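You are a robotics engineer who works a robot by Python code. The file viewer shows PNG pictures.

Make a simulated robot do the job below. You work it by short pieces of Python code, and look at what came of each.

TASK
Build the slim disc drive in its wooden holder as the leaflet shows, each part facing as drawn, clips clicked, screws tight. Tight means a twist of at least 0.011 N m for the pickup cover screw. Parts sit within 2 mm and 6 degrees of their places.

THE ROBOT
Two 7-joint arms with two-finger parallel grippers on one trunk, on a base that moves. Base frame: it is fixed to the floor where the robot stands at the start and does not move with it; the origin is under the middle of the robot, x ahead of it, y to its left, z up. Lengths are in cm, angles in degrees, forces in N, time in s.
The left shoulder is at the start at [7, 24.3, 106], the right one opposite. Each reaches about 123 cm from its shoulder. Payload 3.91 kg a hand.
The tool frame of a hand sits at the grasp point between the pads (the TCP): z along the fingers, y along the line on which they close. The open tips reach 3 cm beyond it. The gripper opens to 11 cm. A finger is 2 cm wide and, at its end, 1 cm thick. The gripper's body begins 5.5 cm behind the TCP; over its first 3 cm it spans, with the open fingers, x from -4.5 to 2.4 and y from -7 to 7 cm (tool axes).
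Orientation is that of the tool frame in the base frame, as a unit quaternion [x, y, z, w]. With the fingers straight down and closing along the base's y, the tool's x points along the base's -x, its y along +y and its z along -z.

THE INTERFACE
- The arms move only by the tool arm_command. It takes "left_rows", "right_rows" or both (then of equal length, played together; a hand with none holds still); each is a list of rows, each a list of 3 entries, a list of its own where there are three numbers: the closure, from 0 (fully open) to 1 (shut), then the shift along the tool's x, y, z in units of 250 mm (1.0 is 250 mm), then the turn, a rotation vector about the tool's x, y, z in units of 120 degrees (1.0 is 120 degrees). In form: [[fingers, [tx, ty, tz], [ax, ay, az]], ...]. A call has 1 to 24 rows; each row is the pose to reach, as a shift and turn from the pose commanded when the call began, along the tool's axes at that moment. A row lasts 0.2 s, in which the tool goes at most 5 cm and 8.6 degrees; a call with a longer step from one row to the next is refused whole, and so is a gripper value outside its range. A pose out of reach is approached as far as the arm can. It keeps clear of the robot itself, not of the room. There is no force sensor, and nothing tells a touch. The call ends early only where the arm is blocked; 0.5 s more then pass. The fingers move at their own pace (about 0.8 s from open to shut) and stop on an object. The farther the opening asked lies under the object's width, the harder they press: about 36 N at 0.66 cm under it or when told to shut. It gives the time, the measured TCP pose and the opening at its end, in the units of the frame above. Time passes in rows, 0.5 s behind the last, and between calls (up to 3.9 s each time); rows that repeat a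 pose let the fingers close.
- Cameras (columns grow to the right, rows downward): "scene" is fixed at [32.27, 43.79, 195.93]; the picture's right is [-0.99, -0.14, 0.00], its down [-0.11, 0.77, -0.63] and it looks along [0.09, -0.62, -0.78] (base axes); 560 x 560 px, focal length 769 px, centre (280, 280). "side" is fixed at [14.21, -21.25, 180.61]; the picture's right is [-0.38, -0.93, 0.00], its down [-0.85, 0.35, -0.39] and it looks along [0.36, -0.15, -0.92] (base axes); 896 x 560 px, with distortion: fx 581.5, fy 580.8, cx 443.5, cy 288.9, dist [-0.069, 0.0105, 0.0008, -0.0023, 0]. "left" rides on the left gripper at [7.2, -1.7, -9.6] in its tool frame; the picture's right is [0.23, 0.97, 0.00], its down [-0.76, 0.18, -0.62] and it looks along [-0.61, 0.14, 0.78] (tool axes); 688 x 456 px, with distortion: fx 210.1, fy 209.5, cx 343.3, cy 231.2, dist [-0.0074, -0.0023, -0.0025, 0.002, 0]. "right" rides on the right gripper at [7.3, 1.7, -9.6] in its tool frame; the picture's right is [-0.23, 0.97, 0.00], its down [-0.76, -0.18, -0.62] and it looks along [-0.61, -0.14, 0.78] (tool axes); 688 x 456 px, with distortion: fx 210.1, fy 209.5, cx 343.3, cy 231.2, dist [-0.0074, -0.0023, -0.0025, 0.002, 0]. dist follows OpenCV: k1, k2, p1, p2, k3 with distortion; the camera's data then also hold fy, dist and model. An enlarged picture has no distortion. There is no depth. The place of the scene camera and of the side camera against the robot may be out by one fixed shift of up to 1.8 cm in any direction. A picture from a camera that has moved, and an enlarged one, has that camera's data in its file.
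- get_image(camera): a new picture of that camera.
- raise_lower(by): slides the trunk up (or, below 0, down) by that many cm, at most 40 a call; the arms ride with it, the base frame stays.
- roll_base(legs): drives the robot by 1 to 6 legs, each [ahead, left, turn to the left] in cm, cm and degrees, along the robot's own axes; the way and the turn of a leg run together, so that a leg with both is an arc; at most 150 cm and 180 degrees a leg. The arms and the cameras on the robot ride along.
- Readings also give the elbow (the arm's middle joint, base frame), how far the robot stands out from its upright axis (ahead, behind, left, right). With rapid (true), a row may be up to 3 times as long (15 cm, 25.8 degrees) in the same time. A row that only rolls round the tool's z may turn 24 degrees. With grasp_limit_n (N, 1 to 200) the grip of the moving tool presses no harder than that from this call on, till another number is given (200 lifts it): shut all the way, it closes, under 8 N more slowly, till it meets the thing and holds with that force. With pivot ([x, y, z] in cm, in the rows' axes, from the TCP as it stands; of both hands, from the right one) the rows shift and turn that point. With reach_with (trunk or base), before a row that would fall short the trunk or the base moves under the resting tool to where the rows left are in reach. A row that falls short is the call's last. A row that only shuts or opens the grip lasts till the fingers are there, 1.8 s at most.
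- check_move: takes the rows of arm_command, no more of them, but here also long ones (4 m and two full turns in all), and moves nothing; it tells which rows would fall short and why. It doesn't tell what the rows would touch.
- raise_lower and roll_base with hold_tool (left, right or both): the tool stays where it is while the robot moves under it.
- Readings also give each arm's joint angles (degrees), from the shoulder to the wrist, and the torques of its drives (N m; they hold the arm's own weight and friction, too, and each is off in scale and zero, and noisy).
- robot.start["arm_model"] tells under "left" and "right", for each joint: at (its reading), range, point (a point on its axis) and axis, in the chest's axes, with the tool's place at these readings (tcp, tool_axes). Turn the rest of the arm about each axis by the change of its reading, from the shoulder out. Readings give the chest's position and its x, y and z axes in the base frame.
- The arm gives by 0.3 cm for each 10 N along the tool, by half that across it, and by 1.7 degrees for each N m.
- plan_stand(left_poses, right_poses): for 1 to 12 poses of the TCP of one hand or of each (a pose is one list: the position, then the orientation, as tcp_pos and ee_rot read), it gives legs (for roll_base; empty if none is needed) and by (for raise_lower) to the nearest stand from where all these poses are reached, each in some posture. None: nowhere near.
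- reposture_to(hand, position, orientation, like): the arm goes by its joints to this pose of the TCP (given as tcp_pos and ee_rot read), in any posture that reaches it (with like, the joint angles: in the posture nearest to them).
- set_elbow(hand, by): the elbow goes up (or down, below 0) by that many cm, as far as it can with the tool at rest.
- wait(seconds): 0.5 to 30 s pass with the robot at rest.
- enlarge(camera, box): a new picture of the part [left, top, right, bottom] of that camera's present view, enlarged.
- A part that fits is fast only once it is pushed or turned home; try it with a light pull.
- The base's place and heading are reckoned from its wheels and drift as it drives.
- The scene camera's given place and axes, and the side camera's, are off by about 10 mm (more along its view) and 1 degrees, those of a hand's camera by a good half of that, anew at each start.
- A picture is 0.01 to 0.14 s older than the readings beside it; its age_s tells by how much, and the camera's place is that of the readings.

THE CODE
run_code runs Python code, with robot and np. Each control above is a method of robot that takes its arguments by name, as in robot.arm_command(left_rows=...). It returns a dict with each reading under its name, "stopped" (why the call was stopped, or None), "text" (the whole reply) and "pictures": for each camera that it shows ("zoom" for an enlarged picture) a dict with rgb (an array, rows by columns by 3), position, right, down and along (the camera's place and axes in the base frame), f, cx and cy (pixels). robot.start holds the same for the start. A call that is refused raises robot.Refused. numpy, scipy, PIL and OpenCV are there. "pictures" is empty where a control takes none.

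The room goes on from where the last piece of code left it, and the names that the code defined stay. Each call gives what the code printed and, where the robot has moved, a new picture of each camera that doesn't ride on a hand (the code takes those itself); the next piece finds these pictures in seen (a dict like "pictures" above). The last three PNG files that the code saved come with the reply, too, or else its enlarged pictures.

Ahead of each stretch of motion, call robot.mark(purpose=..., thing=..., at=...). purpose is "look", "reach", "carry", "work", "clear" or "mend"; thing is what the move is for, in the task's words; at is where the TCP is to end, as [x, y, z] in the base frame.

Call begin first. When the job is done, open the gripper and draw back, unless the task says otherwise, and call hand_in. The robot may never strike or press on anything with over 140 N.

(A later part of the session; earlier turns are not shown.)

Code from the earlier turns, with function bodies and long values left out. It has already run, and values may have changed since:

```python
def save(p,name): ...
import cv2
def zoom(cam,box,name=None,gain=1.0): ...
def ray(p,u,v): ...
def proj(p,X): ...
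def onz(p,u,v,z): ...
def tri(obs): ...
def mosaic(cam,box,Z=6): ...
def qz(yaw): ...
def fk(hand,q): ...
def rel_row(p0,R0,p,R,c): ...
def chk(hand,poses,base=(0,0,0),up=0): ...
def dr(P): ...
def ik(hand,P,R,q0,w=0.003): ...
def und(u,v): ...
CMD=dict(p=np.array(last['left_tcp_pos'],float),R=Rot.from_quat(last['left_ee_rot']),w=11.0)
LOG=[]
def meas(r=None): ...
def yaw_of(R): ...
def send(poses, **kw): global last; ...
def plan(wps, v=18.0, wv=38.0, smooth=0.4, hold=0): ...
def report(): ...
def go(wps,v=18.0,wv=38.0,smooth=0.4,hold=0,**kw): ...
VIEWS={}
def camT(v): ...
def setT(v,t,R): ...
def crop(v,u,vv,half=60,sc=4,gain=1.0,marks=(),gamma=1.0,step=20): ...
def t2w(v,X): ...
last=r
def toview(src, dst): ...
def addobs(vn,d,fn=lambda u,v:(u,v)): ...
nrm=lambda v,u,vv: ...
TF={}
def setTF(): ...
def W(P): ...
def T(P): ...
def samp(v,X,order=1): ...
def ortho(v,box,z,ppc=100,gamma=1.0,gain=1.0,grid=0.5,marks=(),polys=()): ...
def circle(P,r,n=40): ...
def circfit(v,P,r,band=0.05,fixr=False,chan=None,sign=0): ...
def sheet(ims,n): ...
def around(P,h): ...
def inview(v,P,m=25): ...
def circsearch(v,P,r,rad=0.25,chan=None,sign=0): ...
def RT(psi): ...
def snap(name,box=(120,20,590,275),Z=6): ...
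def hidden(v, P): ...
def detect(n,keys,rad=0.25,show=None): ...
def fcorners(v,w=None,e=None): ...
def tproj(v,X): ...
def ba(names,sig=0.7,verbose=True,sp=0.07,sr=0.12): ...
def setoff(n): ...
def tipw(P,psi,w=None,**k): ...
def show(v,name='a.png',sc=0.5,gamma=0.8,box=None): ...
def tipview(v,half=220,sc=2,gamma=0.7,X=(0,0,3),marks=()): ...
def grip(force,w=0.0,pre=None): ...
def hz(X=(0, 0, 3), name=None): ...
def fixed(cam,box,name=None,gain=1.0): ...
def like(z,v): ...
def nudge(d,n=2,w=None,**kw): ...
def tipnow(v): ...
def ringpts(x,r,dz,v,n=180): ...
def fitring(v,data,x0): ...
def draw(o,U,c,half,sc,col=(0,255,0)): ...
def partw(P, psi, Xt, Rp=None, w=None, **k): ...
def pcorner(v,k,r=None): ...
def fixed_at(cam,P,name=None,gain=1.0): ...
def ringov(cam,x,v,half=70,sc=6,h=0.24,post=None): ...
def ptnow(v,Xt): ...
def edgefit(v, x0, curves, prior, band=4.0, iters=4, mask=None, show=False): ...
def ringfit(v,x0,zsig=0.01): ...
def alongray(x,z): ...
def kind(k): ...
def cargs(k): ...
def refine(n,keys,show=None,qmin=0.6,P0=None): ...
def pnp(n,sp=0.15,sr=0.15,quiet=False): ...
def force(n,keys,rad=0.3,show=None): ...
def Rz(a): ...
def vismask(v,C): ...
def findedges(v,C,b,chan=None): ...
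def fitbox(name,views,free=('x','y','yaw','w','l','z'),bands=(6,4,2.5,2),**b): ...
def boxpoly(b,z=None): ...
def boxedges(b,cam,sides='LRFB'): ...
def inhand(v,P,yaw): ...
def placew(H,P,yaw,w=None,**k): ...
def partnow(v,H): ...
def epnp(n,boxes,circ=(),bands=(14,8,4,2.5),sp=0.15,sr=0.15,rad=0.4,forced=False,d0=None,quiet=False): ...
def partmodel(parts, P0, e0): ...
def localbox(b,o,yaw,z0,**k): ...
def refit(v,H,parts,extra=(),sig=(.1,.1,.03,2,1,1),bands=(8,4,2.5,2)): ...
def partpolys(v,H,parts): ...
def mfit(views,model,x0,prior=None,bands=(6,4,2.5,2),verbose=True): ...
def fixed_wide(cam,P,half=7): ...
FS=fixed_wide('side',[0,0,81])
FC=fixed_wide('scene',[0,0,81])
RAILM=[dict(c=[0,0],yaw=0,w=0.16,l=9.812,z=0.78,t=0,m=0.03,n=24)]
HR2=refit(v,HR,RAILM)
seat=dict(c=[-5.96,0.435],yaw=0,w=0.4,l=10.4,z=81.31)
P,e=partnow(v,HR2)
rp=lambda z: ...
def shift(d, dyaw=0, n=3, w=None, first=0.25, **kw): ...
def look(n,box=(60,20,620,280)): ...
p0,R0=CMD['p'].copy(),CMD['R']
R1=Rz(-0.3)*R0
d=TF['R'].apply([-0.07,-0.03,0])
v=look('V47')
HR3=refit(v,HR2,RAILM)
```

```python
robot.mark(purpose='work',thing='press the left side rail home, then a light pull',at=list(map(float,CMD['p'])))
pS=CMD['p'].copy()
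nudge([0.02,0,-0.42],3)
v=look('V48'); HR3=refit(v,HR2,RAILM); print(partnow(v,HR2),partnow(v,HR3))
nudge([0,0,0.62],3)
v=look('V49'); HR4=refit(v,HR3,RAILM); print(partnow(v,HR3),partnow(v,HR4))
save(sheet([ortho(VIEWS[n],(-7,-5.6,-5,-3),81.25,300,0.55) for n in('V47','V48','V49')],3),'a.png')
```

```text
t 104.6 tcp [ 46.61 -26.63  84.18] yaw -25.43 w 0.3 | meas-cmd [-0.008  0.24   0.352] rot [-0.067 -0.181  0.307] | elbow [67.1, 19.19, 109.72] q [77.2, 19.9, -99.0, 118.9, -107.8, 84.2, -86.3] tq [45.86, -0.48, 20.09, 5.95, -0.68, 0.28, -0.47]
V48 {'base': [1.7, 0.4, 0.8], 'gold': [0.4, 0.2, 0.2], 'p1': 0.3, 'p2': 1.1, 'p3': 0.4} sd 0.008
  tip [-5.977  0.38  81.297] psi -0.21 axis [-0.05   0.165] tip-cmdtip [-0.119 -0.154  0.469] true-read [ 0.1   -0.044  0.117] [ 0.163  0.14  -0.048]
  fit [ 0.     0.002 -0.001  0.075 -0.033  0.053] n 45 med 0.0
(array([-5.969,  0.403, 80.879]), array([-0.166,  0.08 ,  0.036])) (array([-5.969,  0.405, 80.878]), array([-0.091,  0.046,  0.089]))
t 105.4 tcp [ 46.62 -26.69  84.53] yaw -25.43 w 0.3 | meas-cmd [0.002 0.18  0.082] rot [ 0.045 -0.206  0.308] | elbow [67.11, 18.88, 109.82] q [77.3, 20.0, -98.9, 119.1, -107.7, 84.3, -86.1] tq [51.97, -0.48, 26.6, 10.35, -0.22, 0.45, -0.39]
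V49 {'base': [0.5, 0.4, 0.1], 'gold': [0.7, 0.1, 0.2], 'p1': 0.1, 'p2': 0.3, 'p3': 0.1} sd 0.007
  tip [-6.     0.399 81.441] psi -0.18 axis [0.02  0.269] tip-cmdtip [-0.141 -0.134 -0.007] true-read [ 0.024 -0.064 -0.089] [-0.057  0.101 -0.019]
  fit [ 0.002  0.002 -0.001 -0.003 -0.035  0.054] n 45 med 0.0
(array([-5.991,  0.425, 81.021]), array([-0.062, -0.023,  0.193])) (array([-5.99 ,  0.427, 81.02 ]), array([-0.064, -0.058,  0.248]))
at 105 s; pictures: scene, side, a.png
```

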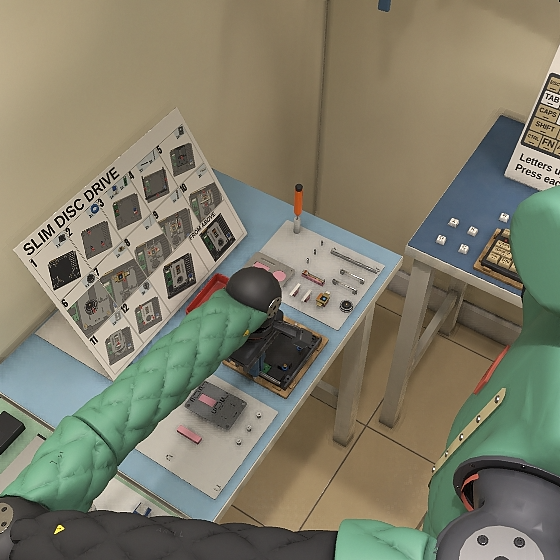

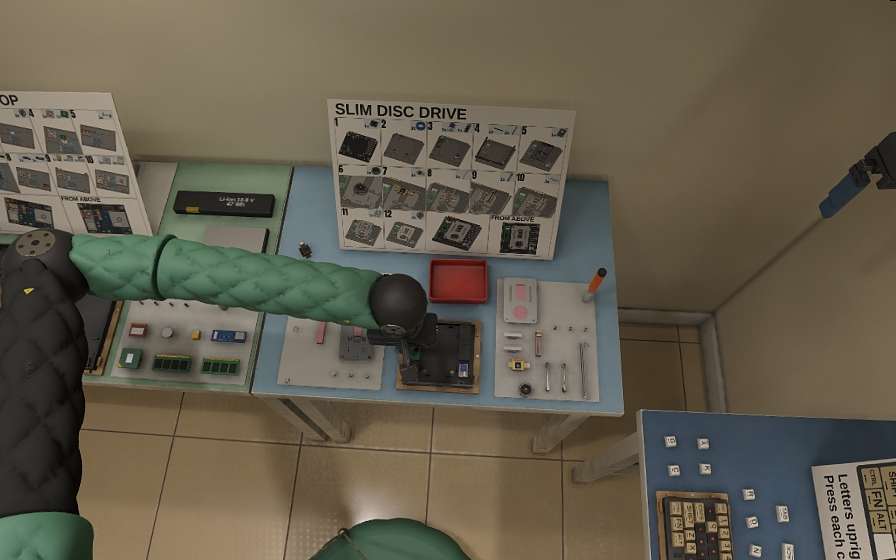

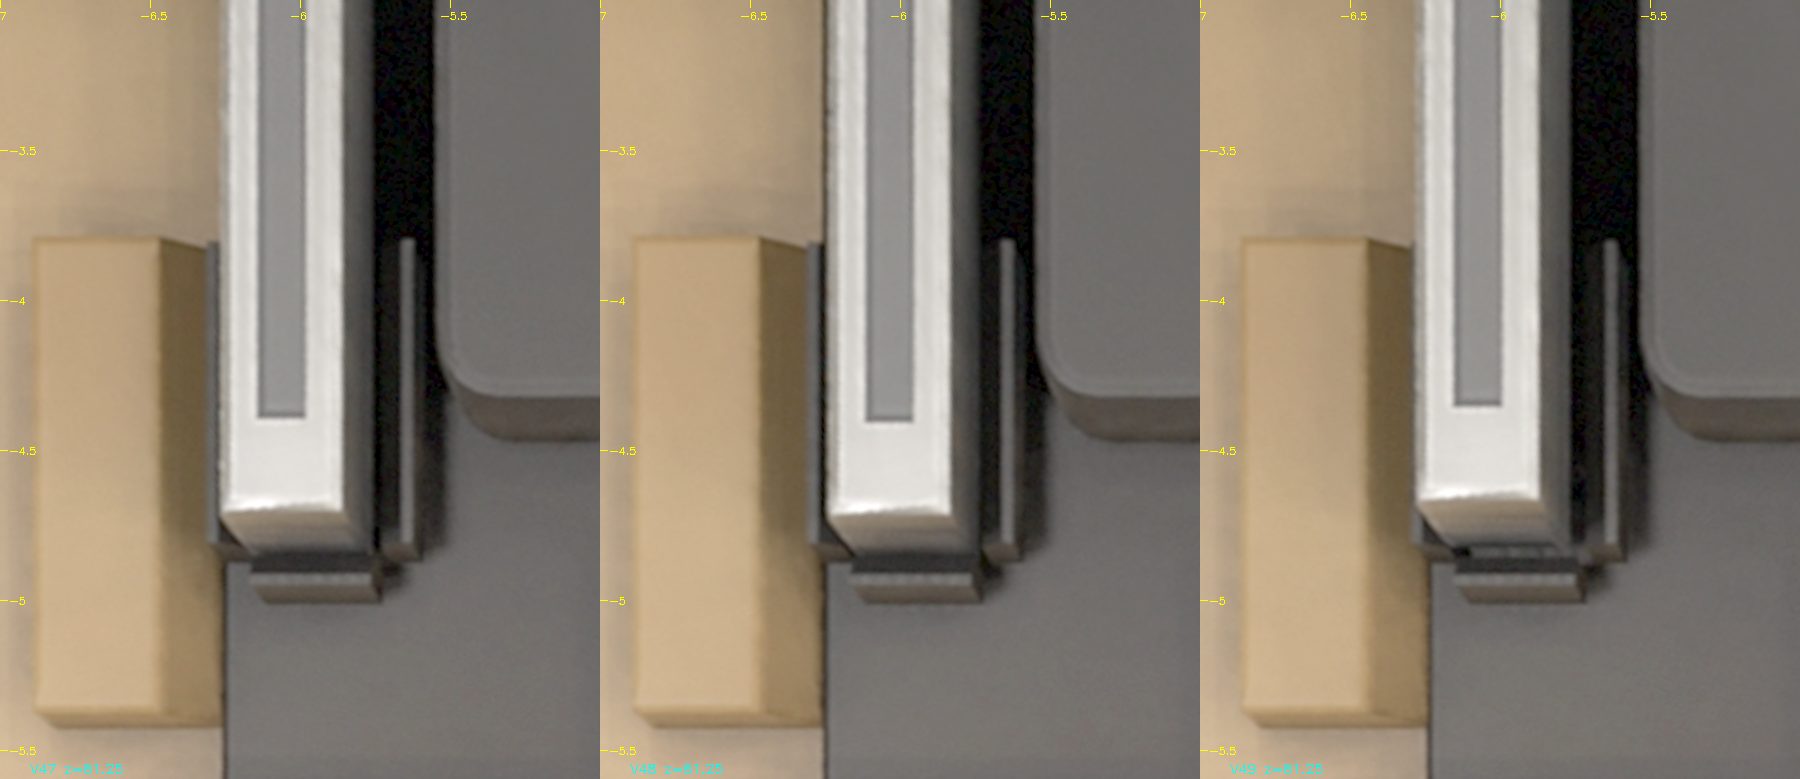

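```python
def flowat(va,vb,P,h=28):
    u=proj(va,W(P)); 
    ga=cv2.cvtColor(va['rgb'],cv2.COLOR_RGB2GRAY); gb=cv2.cvtColor(vb['rgb'],cv2.COLOR_RGB2GRAY)
    q,st,er=cv2.calcOpticalFlowPyrLK(ga,gb,np.float32([[u]]),None,winSize=(2*h+1,2*h+1),maxLevel=2)
    return q[0,0]-u
pts={'p1':[-2.5,4.4,81.865],'p2':[-2.5,-3.6,81.865],'p3':[2.5,-3.6,81.865],'latch':[4.6,-2.5,81.66],'lug':[4.2,-5.3,81.3],'pcb':[-4.5,3.8,81.4],'wr':[6.9,0,80.81],'wl':[-6.9,0,80.81],'cleatFR':[6.9,-5.3,81.2],'rail':[-5.95,-4.5,81.7],'lugL':[-4.2,-5.3,81.3],'peg':[-12.3,-3.3,81.3]}
for a,b_ in(('V40','V41'),('V41','V42'),('V47','V48'),('V48','V49')):
    print(a,b_,{k:np.round(flowat(VIEWS[a],VIEWS[b_],P),1).tolist() for k,P in pts.items() if vismask(VIEWS[a],W([P]))[0]})
def diffim(a,b_):
    A=cv2.cvtColor(VIEWS[a]['rgb'],cv2.COLOR_RGB2GRAY);B=cv2.cvtColor(VIEWS[b_]['rgb'],cv2.COLOR_RGB2GRAY)
    d=np.clip(128+3*(cv2.GaussianBlur(A,(0,0),1.5).astype(float)-cv2.GaussianBlur(B,(0,0),1.5)),0,255).astype(np.uint8)
    return cv2.resize(np.rot90(d,2)[:,1200:3200].copy(),None,fx=.6,fy=.6,interpolation=cv2.INTER_AREA)
save(diffim('V41','V42'),'a.png'); save(diffim('V48','V49'),'b.png')
```

```text
V40 V41 {'p1': [-6.3, 4.1], 'p2': [-3.7, 4.2], 'p3': [-5.0, 3.7], 'latch': [-6.4, 2.3], 'lug': [-0.3, 0.1], 'pcb': [-5.0, 3.6], 'wr': [-12.6, -8.6], 'wl': [-5.3, 1.8], 'cleatFR': [-4.4, -6.2]}
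V41 V42 {'p1': [1.9, -1.8], 'p2': [0.1, -0.5], 'p3': [0.1, -0.1], 'latch': [0.3, 0.1], 'lug': [0.2, -0.0], 'pcb': [1.5, -2.3], 'wr': [7.6, 1.6], 'wl': [3.2, -2.2], 'cleatFR': [1.8, 0.1]}
V47 V48 {'p1': [0.9, 3.0], 'p2': [0.5, 2.3], 'p3': [-1.4, 2.7], 'latch': [-1.9, 3.2], 'lug': [-2.6, 2.2], 'wr': [-2.9, 1.0], 'cleatFR': [-4.9, -1.5], 'rail': [-0.5, -0.2], 'lugL': [1.1, 1.6], 'peg': [4.4, 4.3]}
V48 V49 {'p1': [0.5, -9.4], 'p2': [-0.2, -7.3], 'p3': [5.7, -6.4], 'latch': [8.1, -6.9], 'lug': [8.6, -3.7], 'wr': [6.3, -8.4], 'cleatFR': [11.7, -3.9], 'rail': [-0.1, -0.0], 'lugL': [-2.4, -6.0], 'peg': [-8.8, -11.0]}
at 105 s; pictures: a.png, b.png
```

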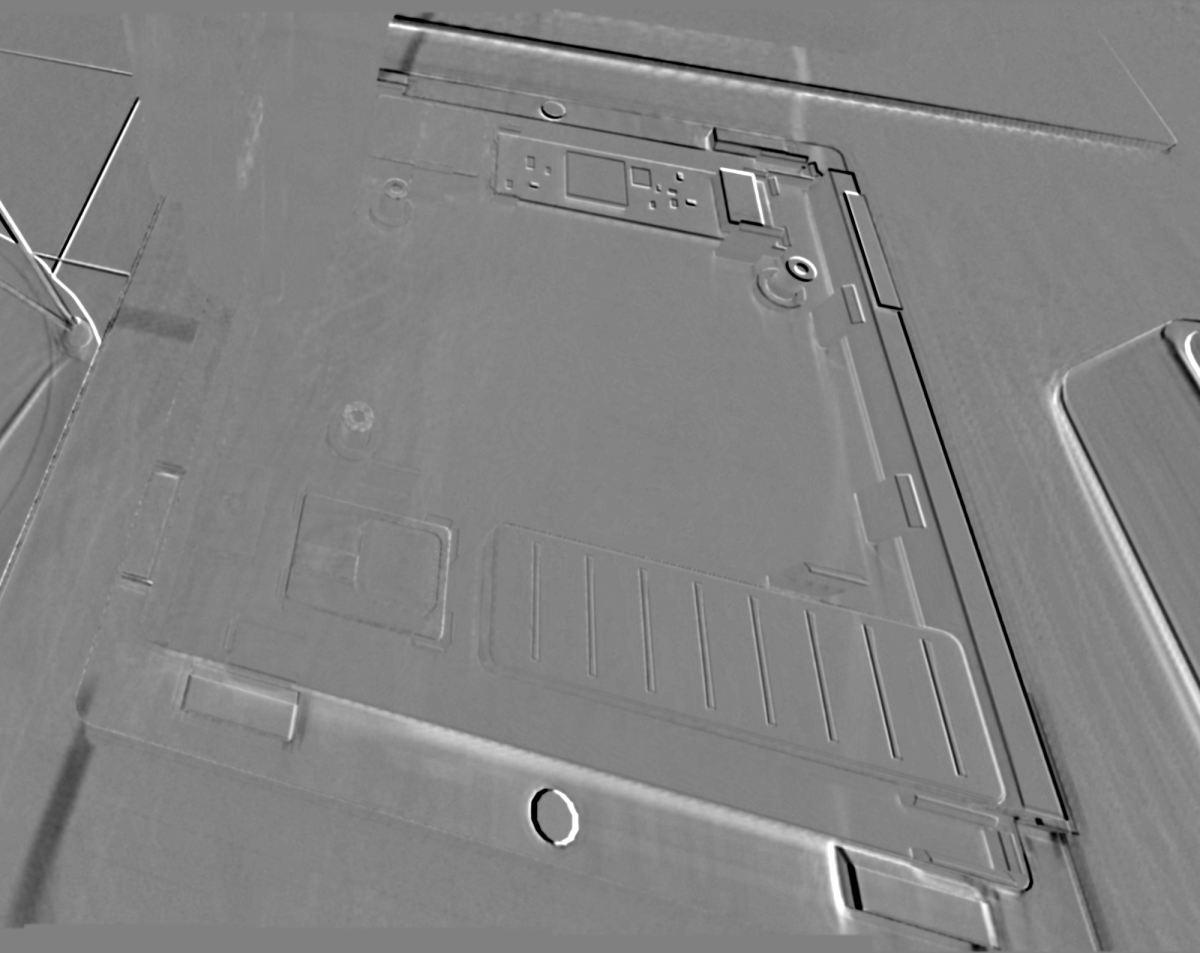

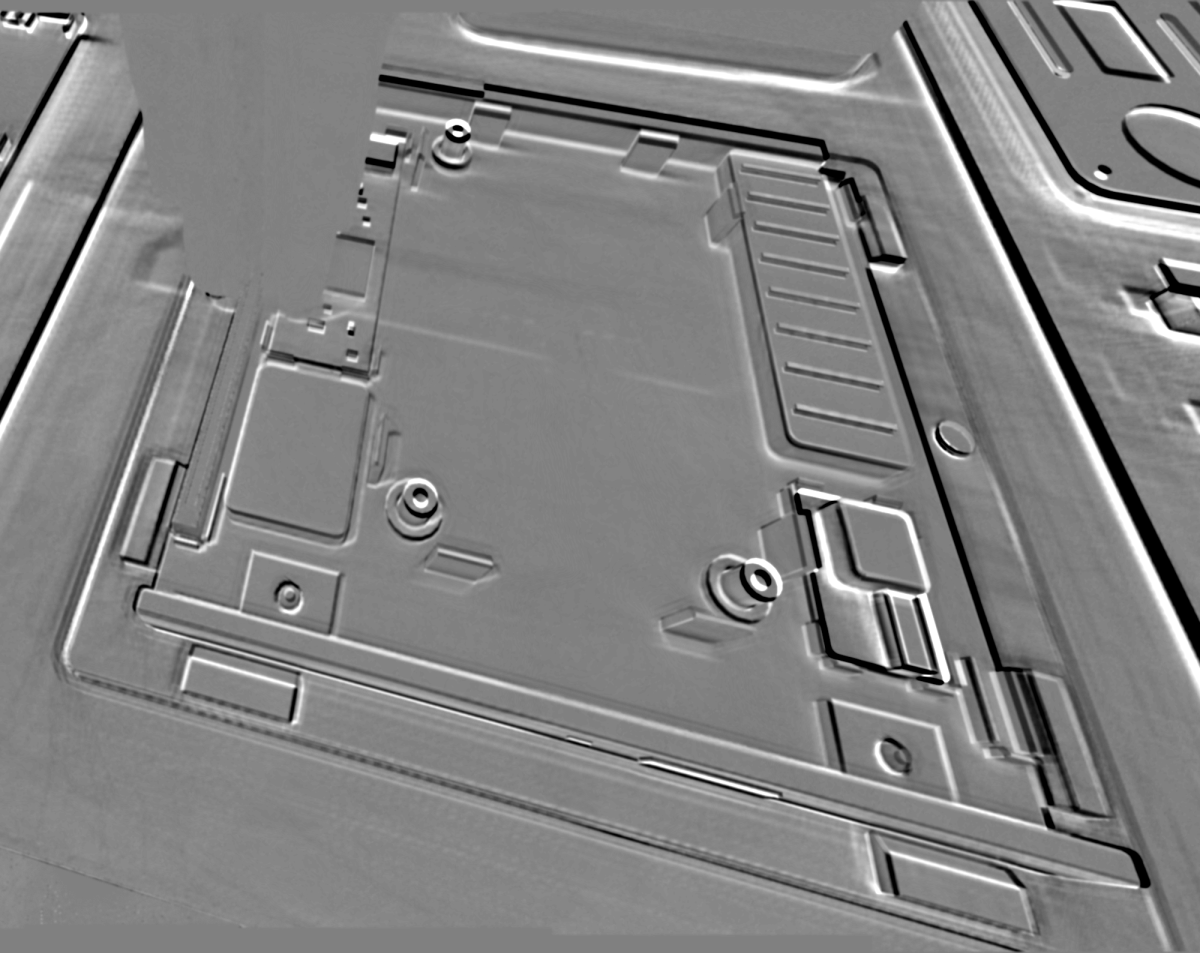

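```python
robot.mark(purpose='work',thing='lift the left side rail clear and press it home again',at=list(map(float,pS)))
p0,R0=CMD['p'].copy(),CMD['R']; d=TF['R'].apply([0.02,-0.01,0])
send([(p0+d+[0,0,0.3],R0,0.15),(p0+d+[0,0,0.5],R0,0.15),(p0+d+[0,0,0.45],R0,0.15),(p0+d+[0,0,0.15],R0,0.15),(p0+d+[0,0,-0.12],R0,0.15)]); report()
v=look('V50'); HR5=refit(v,HR4,RAILM); print(partnow(v,HR4),partnow(v,HR5))
save(sheet([ortho(VIEWS[n],(-7,-5.6,-5,-3),81.25,300,0.55) for n in('V48','V50')],2),'a.png')
```

```text
t 106.8 tcp [ 46.48 -26.8   84.52] yaw -25.65 w 0.3 | meas-cmd [-0.121  0.084  0.192] rot [ 0.07  -0.095  0.084] | elbow [66.89, 18.93, 109.98] q [77.3, 19.8, -98.9, 119.0, -107.7, 84.4, -86.1] tq [53.52, -1.78, 26.89, 8.94, -0.33, 0.12, -0.53]
V50 {'base': [1.4, 0.4, 0.8], 'gold': [0.5, 0.0, 0.2], 'p1': 0.2, 'p2': 1.1, 'p3': 0.4} sd 0.008
  tip [-5.957  0.363 81.412] psi -0.20 axis [-0.078  0.161] tip-cmdtip [-0.119 -0.16   0.084] true-read [-0.088 -0.015 -0.108] [0.052 0.045 0.184]
  fit [-0.001  0.002 -0.001 -0.078 -0.043  0.058] n 45 med 0.0
(array([-5.948,  0.39 , 80.991]), array([-0.085,  0.039,  0.14 ])) (array([-5.949,  0.392, 80.99 ]), array([-0.163, -0.003,  0.198]))
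at 107 s; pictures: scene, side, a.png
```

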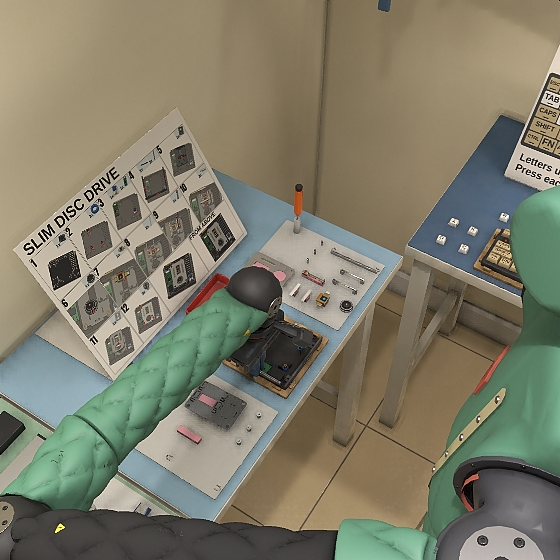

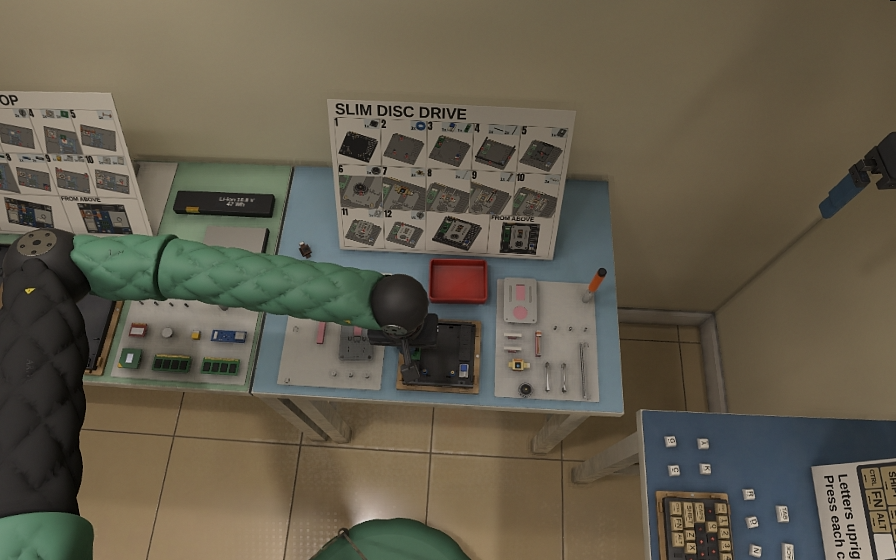

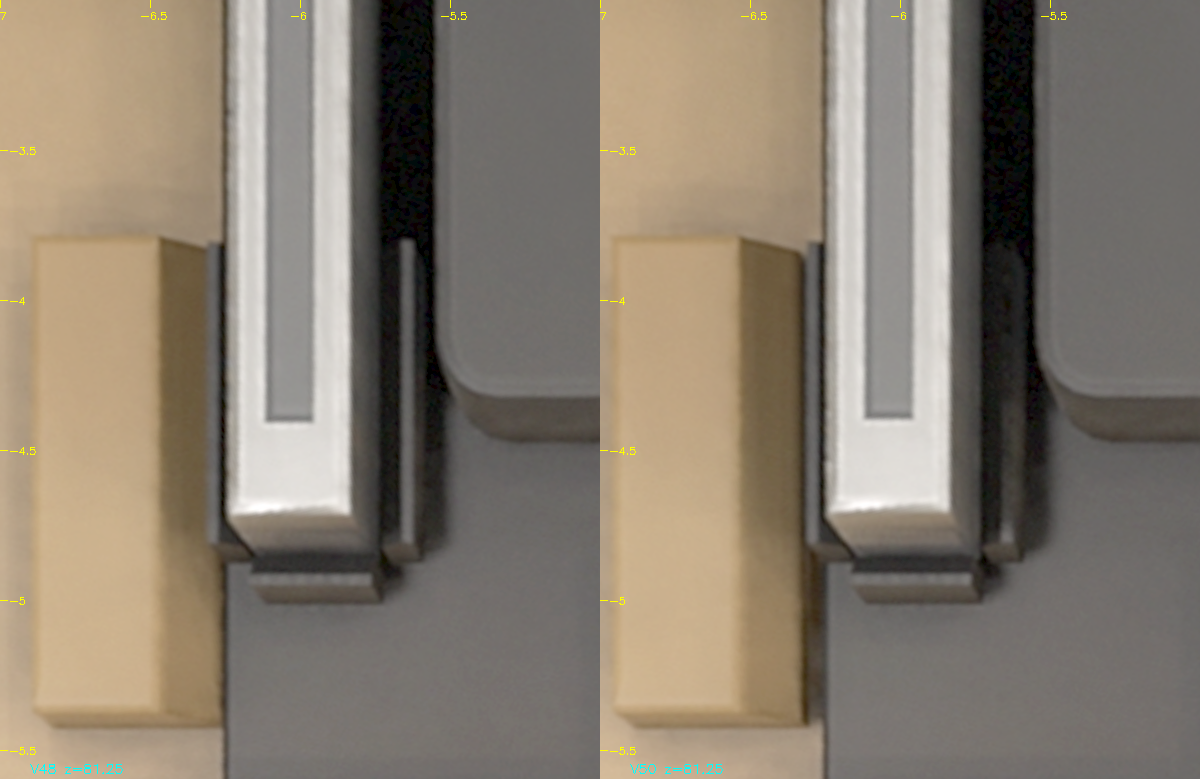

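```python
robot.mark(purpose='work',thing='press the left side rail home, then a light pull',at=list(map(float,pS)))
nudge([0,0,-0.72],4,w=0.0,grasp_limit_n=25)
v=look('V51'); HR6=refit(v,HR5,RAILM); print(partnow(v,HR5),partnow(v,HR6))
nudge([0,0,0.82],3)
v=look('V52'); HR7=refit(v,HR6,RAILM); print(partnow(v,HR6),partnow(v,HR7))
for a,b_ in(('V50','V51'),('V51','V52')):
    print(a,b_,{k:np.round(flowat(VIEWS[a],VIEWS[b_],P),1).tolist() for k,P in pts.items() if vismask(VIEWS[a],W([P]))[0]})
save(diffim('V51','V52'),'a.png')
```

```text
t 107.6 tcp [ 46.56 -26.67  84.36] yaw -25.65 w 0.3 | meas-cmd [-0.041  0.214  0.752] rot [ 0.07  -0.095  0.084] | elbow [67.16, 18.72, 109.94] q [77.2, 19.9, -99.0, 118.8, -107.8, 84.2, -86.4] tq [46.03, -1.54, 18.97, 5.04, -0.47, -0.21, -0.57]
V51 {'base': [1.9, 0.5, 0.5], 'gold': [0.5, 0.1, 0.3], 'p1': 0.2, 'p2': 0.8, 'p3': 0.3} sd 0.008
  tip [-5.974  0.38  81.293] psi -0.26 axis [-0.047  0.176] tip-cmdtip [-0.136 -0.143  0.685] true-read [ 0.045 -0.016 -0.067] [0.018 0.044 0.122]
  fit [ 0.     0.001 -0.001 -0.01  -0.028  0.034] n 45 med 0.0
(array([-5.966,  0.41 , 80.871]), array([-0.225, -0.034,  0.213])) (array([-5.965,  0.411, 80.87 ]), array([-0.236, -0.062,  0.247]))
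t 108.5 tcp [ 46.54 -26.75  84.6 ] yaw -25.65 w 0.3 | meas-cmd [-0.061  0.134  0.172] rot [ 0.07  -0.095  0.084] | elbow [67.27, 18.84, 110.01] q [77.4, 19.8, -98.8, 119.1, -107.6, 84.5, -86.1] tq [52.88, -1.82, 27.92, 11.38, -0.28, 0.3, -0.36]
V52 {'base': [0.9, 0.5, 0.7], 'gold': [0.7, 0.0, 0.2], 'p1': 0.3, 'p2': 1.5, 'p3': 1.5} sd 0.01
  tip [-5.981  0.372 81.32 ] psi -0.24 axis [0.485 0.005] tip-cmdtip [-0.143 -0.151 -0.108] true-read [-0.07  -0.031 -0.28 ] [-0.39   0.427  0.14 ]
  fit [ 0.002  0.002 -0.001 -0.026 -0.029  0.044] n 45 med 0.0
(array([-5.969,  0.402, 80.898]), array([-0.216, -0.594,  0.076])) (array([-5.967,  0.403, 80.897]), array([-0.243, -0.624,  0.12 ]))
V50 V51 {'p1': [-2.7, 5.0], 'p2': [-4.6, 1.5], 'p3': [-9.8, 1.3], 'latch': [-10.7, 2.5], 'lug': [-12.6, -1.0], 'wr': [-14.2, 3.1], 'cleatFR': [-21.7, -2.1], 'rail': [0.1, 0.1], 'lugL': [-2.9, -0.2], 'peg': [-0.1, 6.8]}
V51 V52 {'p1': [-0.2, -2.3], 'p2': [0.9, -2.0], 'p3': [5.7, -3.8], 'latch': [8.4, -5.1], 'lug': [10.2, -2.1], 'wr': [19.6, -8.0], 'cleatFR': [31.6, 1.6], 'rail': [0.1, -0.1], 'lugL': [1.0, -0.7], 'peg': [-4.5, -16.1]}
at 109 s; pictures: scene, side, a.png
```

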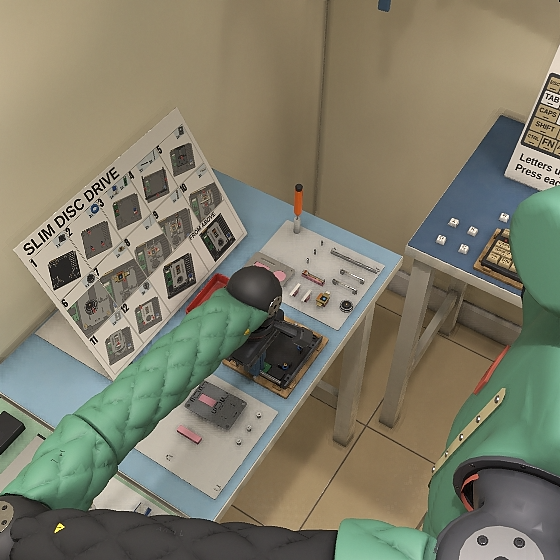

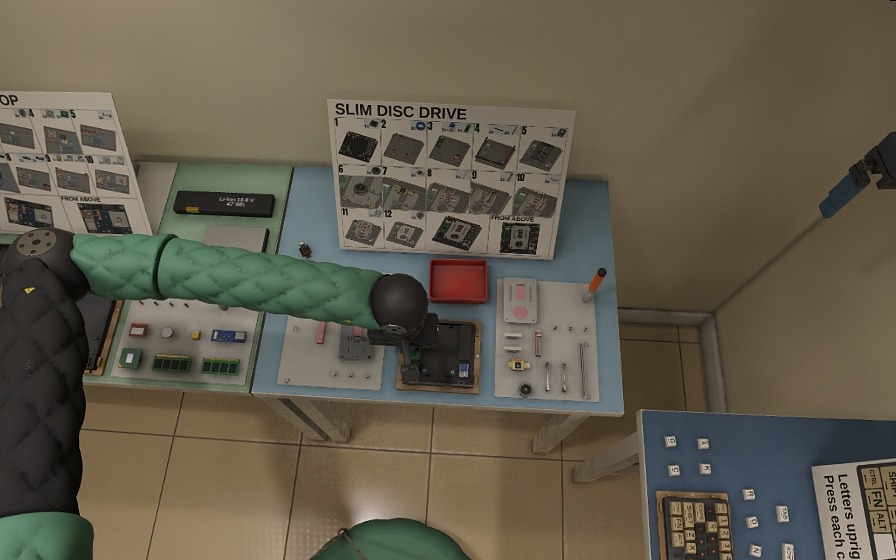

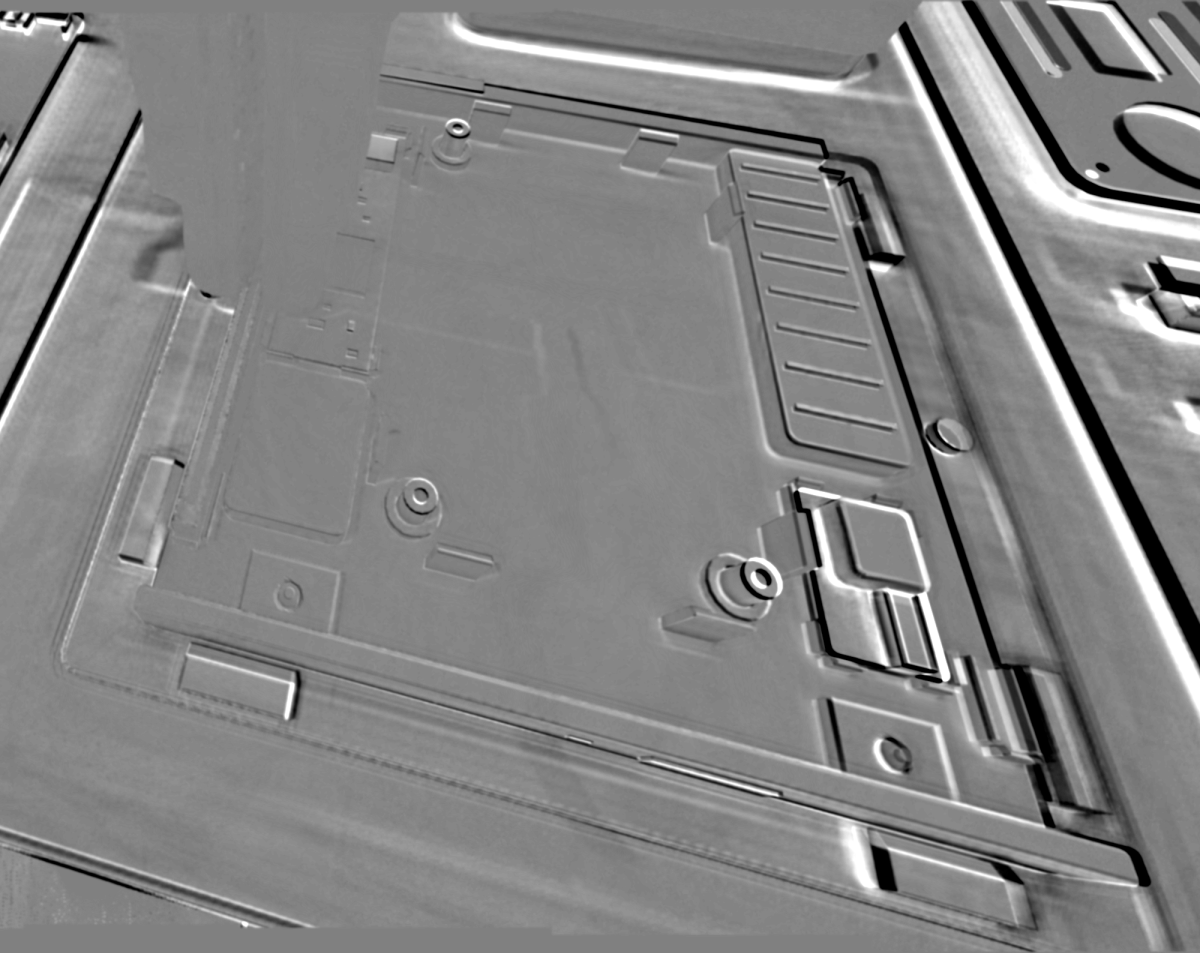

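```python
for i,(p,R,w,r) in enumerate(LOG):
    tip=T(p+R.apply([0,0,3]))+[-0.19,-0.14,0.06]
    print(i,r['t'],np.round(tip,2),'psi %.1f'%(yaw_of(R)-TF['yaw']),'w',round(w,2),r.get('left_opening',r.get('left_gripper_opening')))
print([k for k in last])
```

```text
0 10.3 [-21.74   1.14  97.06] psi 7.3 w 8 None
1 12.5 [-18.43  -4.48  88.06] psi 0.3 w 4.5 None
2 16.3 [-18.99  -5.06  83.06] psi 45.0 w 2.0 None
3 17.6 [-18.86  -4.84  81.17] psi 45.1 w 1.6 None
4 18.9 [-18.84  -4.8   81.08] psi 45.3 w 0.0 None
5 20.0 [-18.83  -4.88  81.15] psi 45.3 w 1.4 None
6 20.7 [-18.81  -4.8   81.15] psi 45.3 w 1.4 None
7 22.7 [-18.81  -4.8   81.11] psi 45.3 w 0.0 None
8 25.5 [-2.43 -3.77 82.56] psi 45.5 w 0.0 None
9 26.9 [-2.46 -3.79 81.83] psi 45.5 w 0.0 None
10 27.7 [-2.39 -3.76 81.75] psi 45.5 w 0.0 None
11 28.6 [-2.41 -3.76 81.51] psi 45.5 w 0.0 None
12 29.8 [-2.53 -3.74 81.53] psi 45.5 w 0.0 None
13 30.6 [-2.53 -3.74 81.53] psi 45.5 w 1.3 None
14 34.7 [-12.79  -4.82  81.04] psi -45.0 w 1.5 None
15 35.4 [-12.79  -4.82  81.04] psi -45.0 w 0.72 None
16 38.1 [ 2.55 -3.65 82.03] psi -44.8 w 0.72 None
17 39.5 [ 2.52 -3.59 81.56] psi -44.8 w 0.72 None
18 40.9 [ 2.52 -3.59 81.44] psi -44.8 w 1.25 None
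19 44.3 [-15.92  -4.86  81.02] psi -45.0 w 1.5 None
20 45.5 [-15.92  -4.86  81.05] psi -45.0 w 0.72 None
21 46.1 [-15.92  -4.86  81.05] psi -45.0 w 1.4 None
22 47.5 [-15.87  -4.84  80.93] psi -45.0 w 1.4 None
23 48.7 [-15.87  -4.84  80.93] psi -45.0 w 0.72 None
24 51.4 [-2.57  4.47 81.99] psi -44.7 w 0.72 None
25 52.7 [-2.56  4.42 81.59] psi -44.7 w 0.72 None
26 53.7 [-2.54  4.45 81.54] psi -44.7 w 0.72 None
27 54.5 [-2.54  4.45 81.54] psi -44.7 w 1.22 None
28 59.4 [-24.33  -4.48  80.69] psi 87.4 w 3.0 None
29 61.0 [-24.33  -4.48  80.53] psi 87.4 w 1.95 None
30 64.3 [ 4.52 -3.14 81.75] psi 90.0 w 1.95 None
31 65.0 [ 4.49 -3.   81.62] psi 90.0 w 1.95 None
32 65.9 [ 4.5  -3.   81.63] psi 90.0 w 2.6 None
33 68.0 [ 4.61 -2.65 81.24] psi 90.0 w 0.3 None
34 71.2 [-23.99   4.06  81.19] psi 89.5 w 1.5 None
35 72.3 [-23.92   4.1   80.51] psi 89.5 w 1.5 None
36 74.0 [-23.92   4.1   80.51] psi 89.5 w 0.45 None
37 76.6 [-4.49  3.85 82.08] psi 90.0 w 0.45 None
38 77.8 [-4.45  3.81 81.22] psi 90.0 w 0.45 None
39 79.0 [-4.45  3.81 81.22] psi 90.0 w 1.1 None
40 81.4 [-4.49  1.49 80.7 ] psi 90.0 w 0.3 None
41 84.8 [-18.42  13.06  80.81] psi 87.7 w 1.4 None
42 86.8 [-18.54  13.02  80.85] psi 87.7 w 0.0 None
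43 89.7 [-0.41 -5.88 82.16] psi 89.8 w 0.0 None
44 90.6 [-0.39 -5.9  81.53] psi 90.1 w 0.0 None
45 91.5 [-0.39 -5.9  80.98] psi 90.1 w 0.0 None
46 92.2 [-0.39 -5.9  81.6 ] psi 90.1 w 0.0 None
47 93.1 [-0.39 -5.9  81.5 ] psi 90.1 w 1.3 None
48 95.8 [-19.96  10.36  81.76] psi 81.6 w 1.4 None
49 96.8 [-19.91  10.3   80.61] psi 81.4 w 1.0 None
50 98.2 [-19.91  10.3   80.61] psi 81.4 w 0.15 None
51 102.0 [-5.96  0.41 82.03] psi -0.0 w 0.15 None
52 102.9 [-6.    0.42 81.41] psi -0.2 w 0.15 None
53 103.9 [-6.07  0.39 81.31] psi -0.5 w 0.15 None
54 104.6 [-6.05  0.39 80.89] psi -0.5 w 0.15 None
55 105.4 [-6.05  0.39 81.51] psi -0.5 w 0.15 None
56 106.8 [-6.03  0.38 81.39] psi -0.5 w 0.15 None
57 107.6 [-6.03  0.38 80.67] psi -0.5 w 0.0 None
58 108.5 [-6.03  0.38 81.49] psi -0.5 w 0.0 None
['stopped', 'text', 't', 'left_tcp_pos', 'left_ee_rot', 'left_width', 'left_joint angles', 'left_joint torques', 'left_elbow', 'right_tcp_pos', 'right_ee_rot', 'right_width', 'right_joint angles', 'right_joint torques', 'right_elbow', "left joints allow a turn about the tool's z of", 'trunk travel left (down, up)', 'robot x, y, heading', 'stands out', 'chest position', 'chest axes', 'pictures']
at 109 s; pictures: none, as the robot has not moved
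```

```python
save(sheet([ortho(VIEWS[n],(2.8,-6.2,6.6,-0.8),81.15,150,0.6) for n in('V41','V39','V45')],3),'a.png')
save(sheet([ortho(VIEWS[n],(2.8,-6.2,6.6,-0.8),81.66,150,0.6) for n in('V41','V39','V45')],3),'b.png')
```

```text
at 109 s; pictures: a.png, b.png
```

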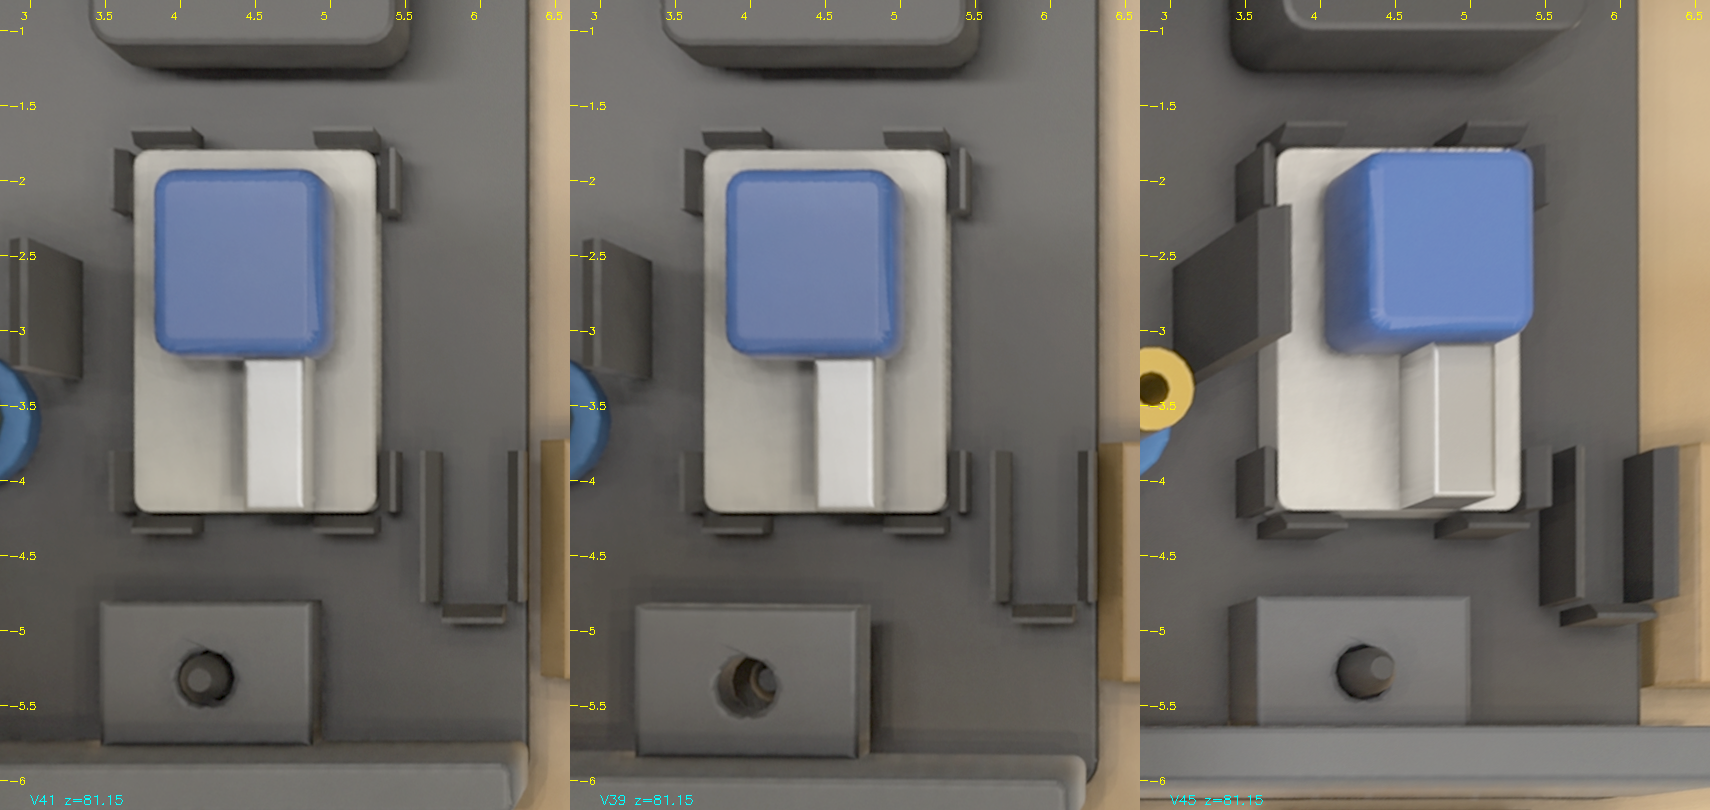

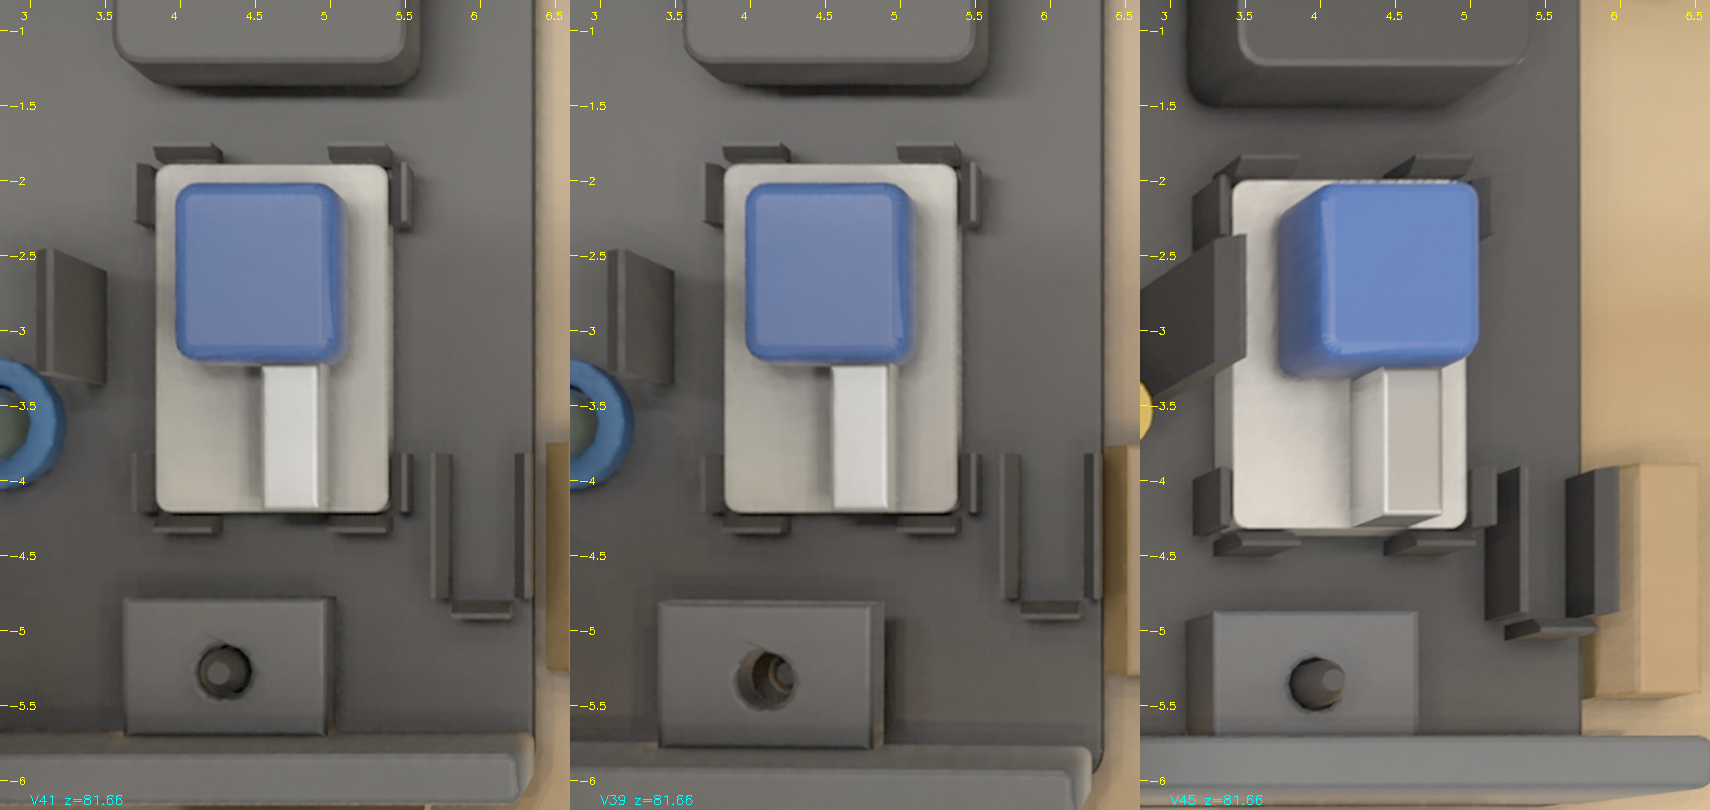

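```python
fitbox('lplS',['V39','V40','V41','V45','V49'],c=[4.5,-3.0],yaw=0,w=1.6,l=2.4,z=81.15,t=0,m=0.3,n=12,sides='LFB',free=('x','y','yaw','l','z'),bands=(3,2,2))
fitbox('lplS',['V39','V40','V41'],free=('x','y','yaw','l','w'),bands=(3,2,2),sides='LRFB')
fitbox('pcbS2',['V39','V40','V41'],c=[-4.5,1.64],yaw=0,w=1.9,l=6.0,z=81.04,t=0,m=0.7,n=20,free=('x','y','yaw','w','l'),bands=(3,2,2))
save(sheet([ortho(VIEWS[n],(-6.4,2.6,-2.6,5.8),z,150,0.55) for z in (81.04,81.2) for n in('V41','V37' if 'V37' in VIEWS else 'V39','V35')]+[ortho(FS,(-6.4,2.6,-2.6,5.8),81.2,150,0.55),ortho(FC,(-6.4,2.6,-2.6,5.8),81.2,150,0.55)],3),'a.png')
for n in('V33','V34','V35','V36','V37','V38'): print(n,tipnow(VIEWS[n]),VIEWS[n]['w'])
```

```text
lplS  fit [ 4.502 -3.006  0.016  2.403 81.18 ] n 174 med 0.22
lplS  fit [ 4.504 -3.007  0.044  2.403  1.604] n 143 med 0.01
pcbS2  fit [-4.517  1.602 -0.129  1.911  6.003] n 237 med 0.0
V33 [-4.518  3.878 82.137] 0.64
V34 [-4.438  3.791 81.234] 0.64
V35 [-4.478  3.833 81.237] 1.1
V36 [-4.492  1.463 81.125] 0.31
V37 [-18.384  13.118  80.726] 1.5
V38 [-18.55   13.069  80.779] 0.23
at 109 s; pictures: a.png
```

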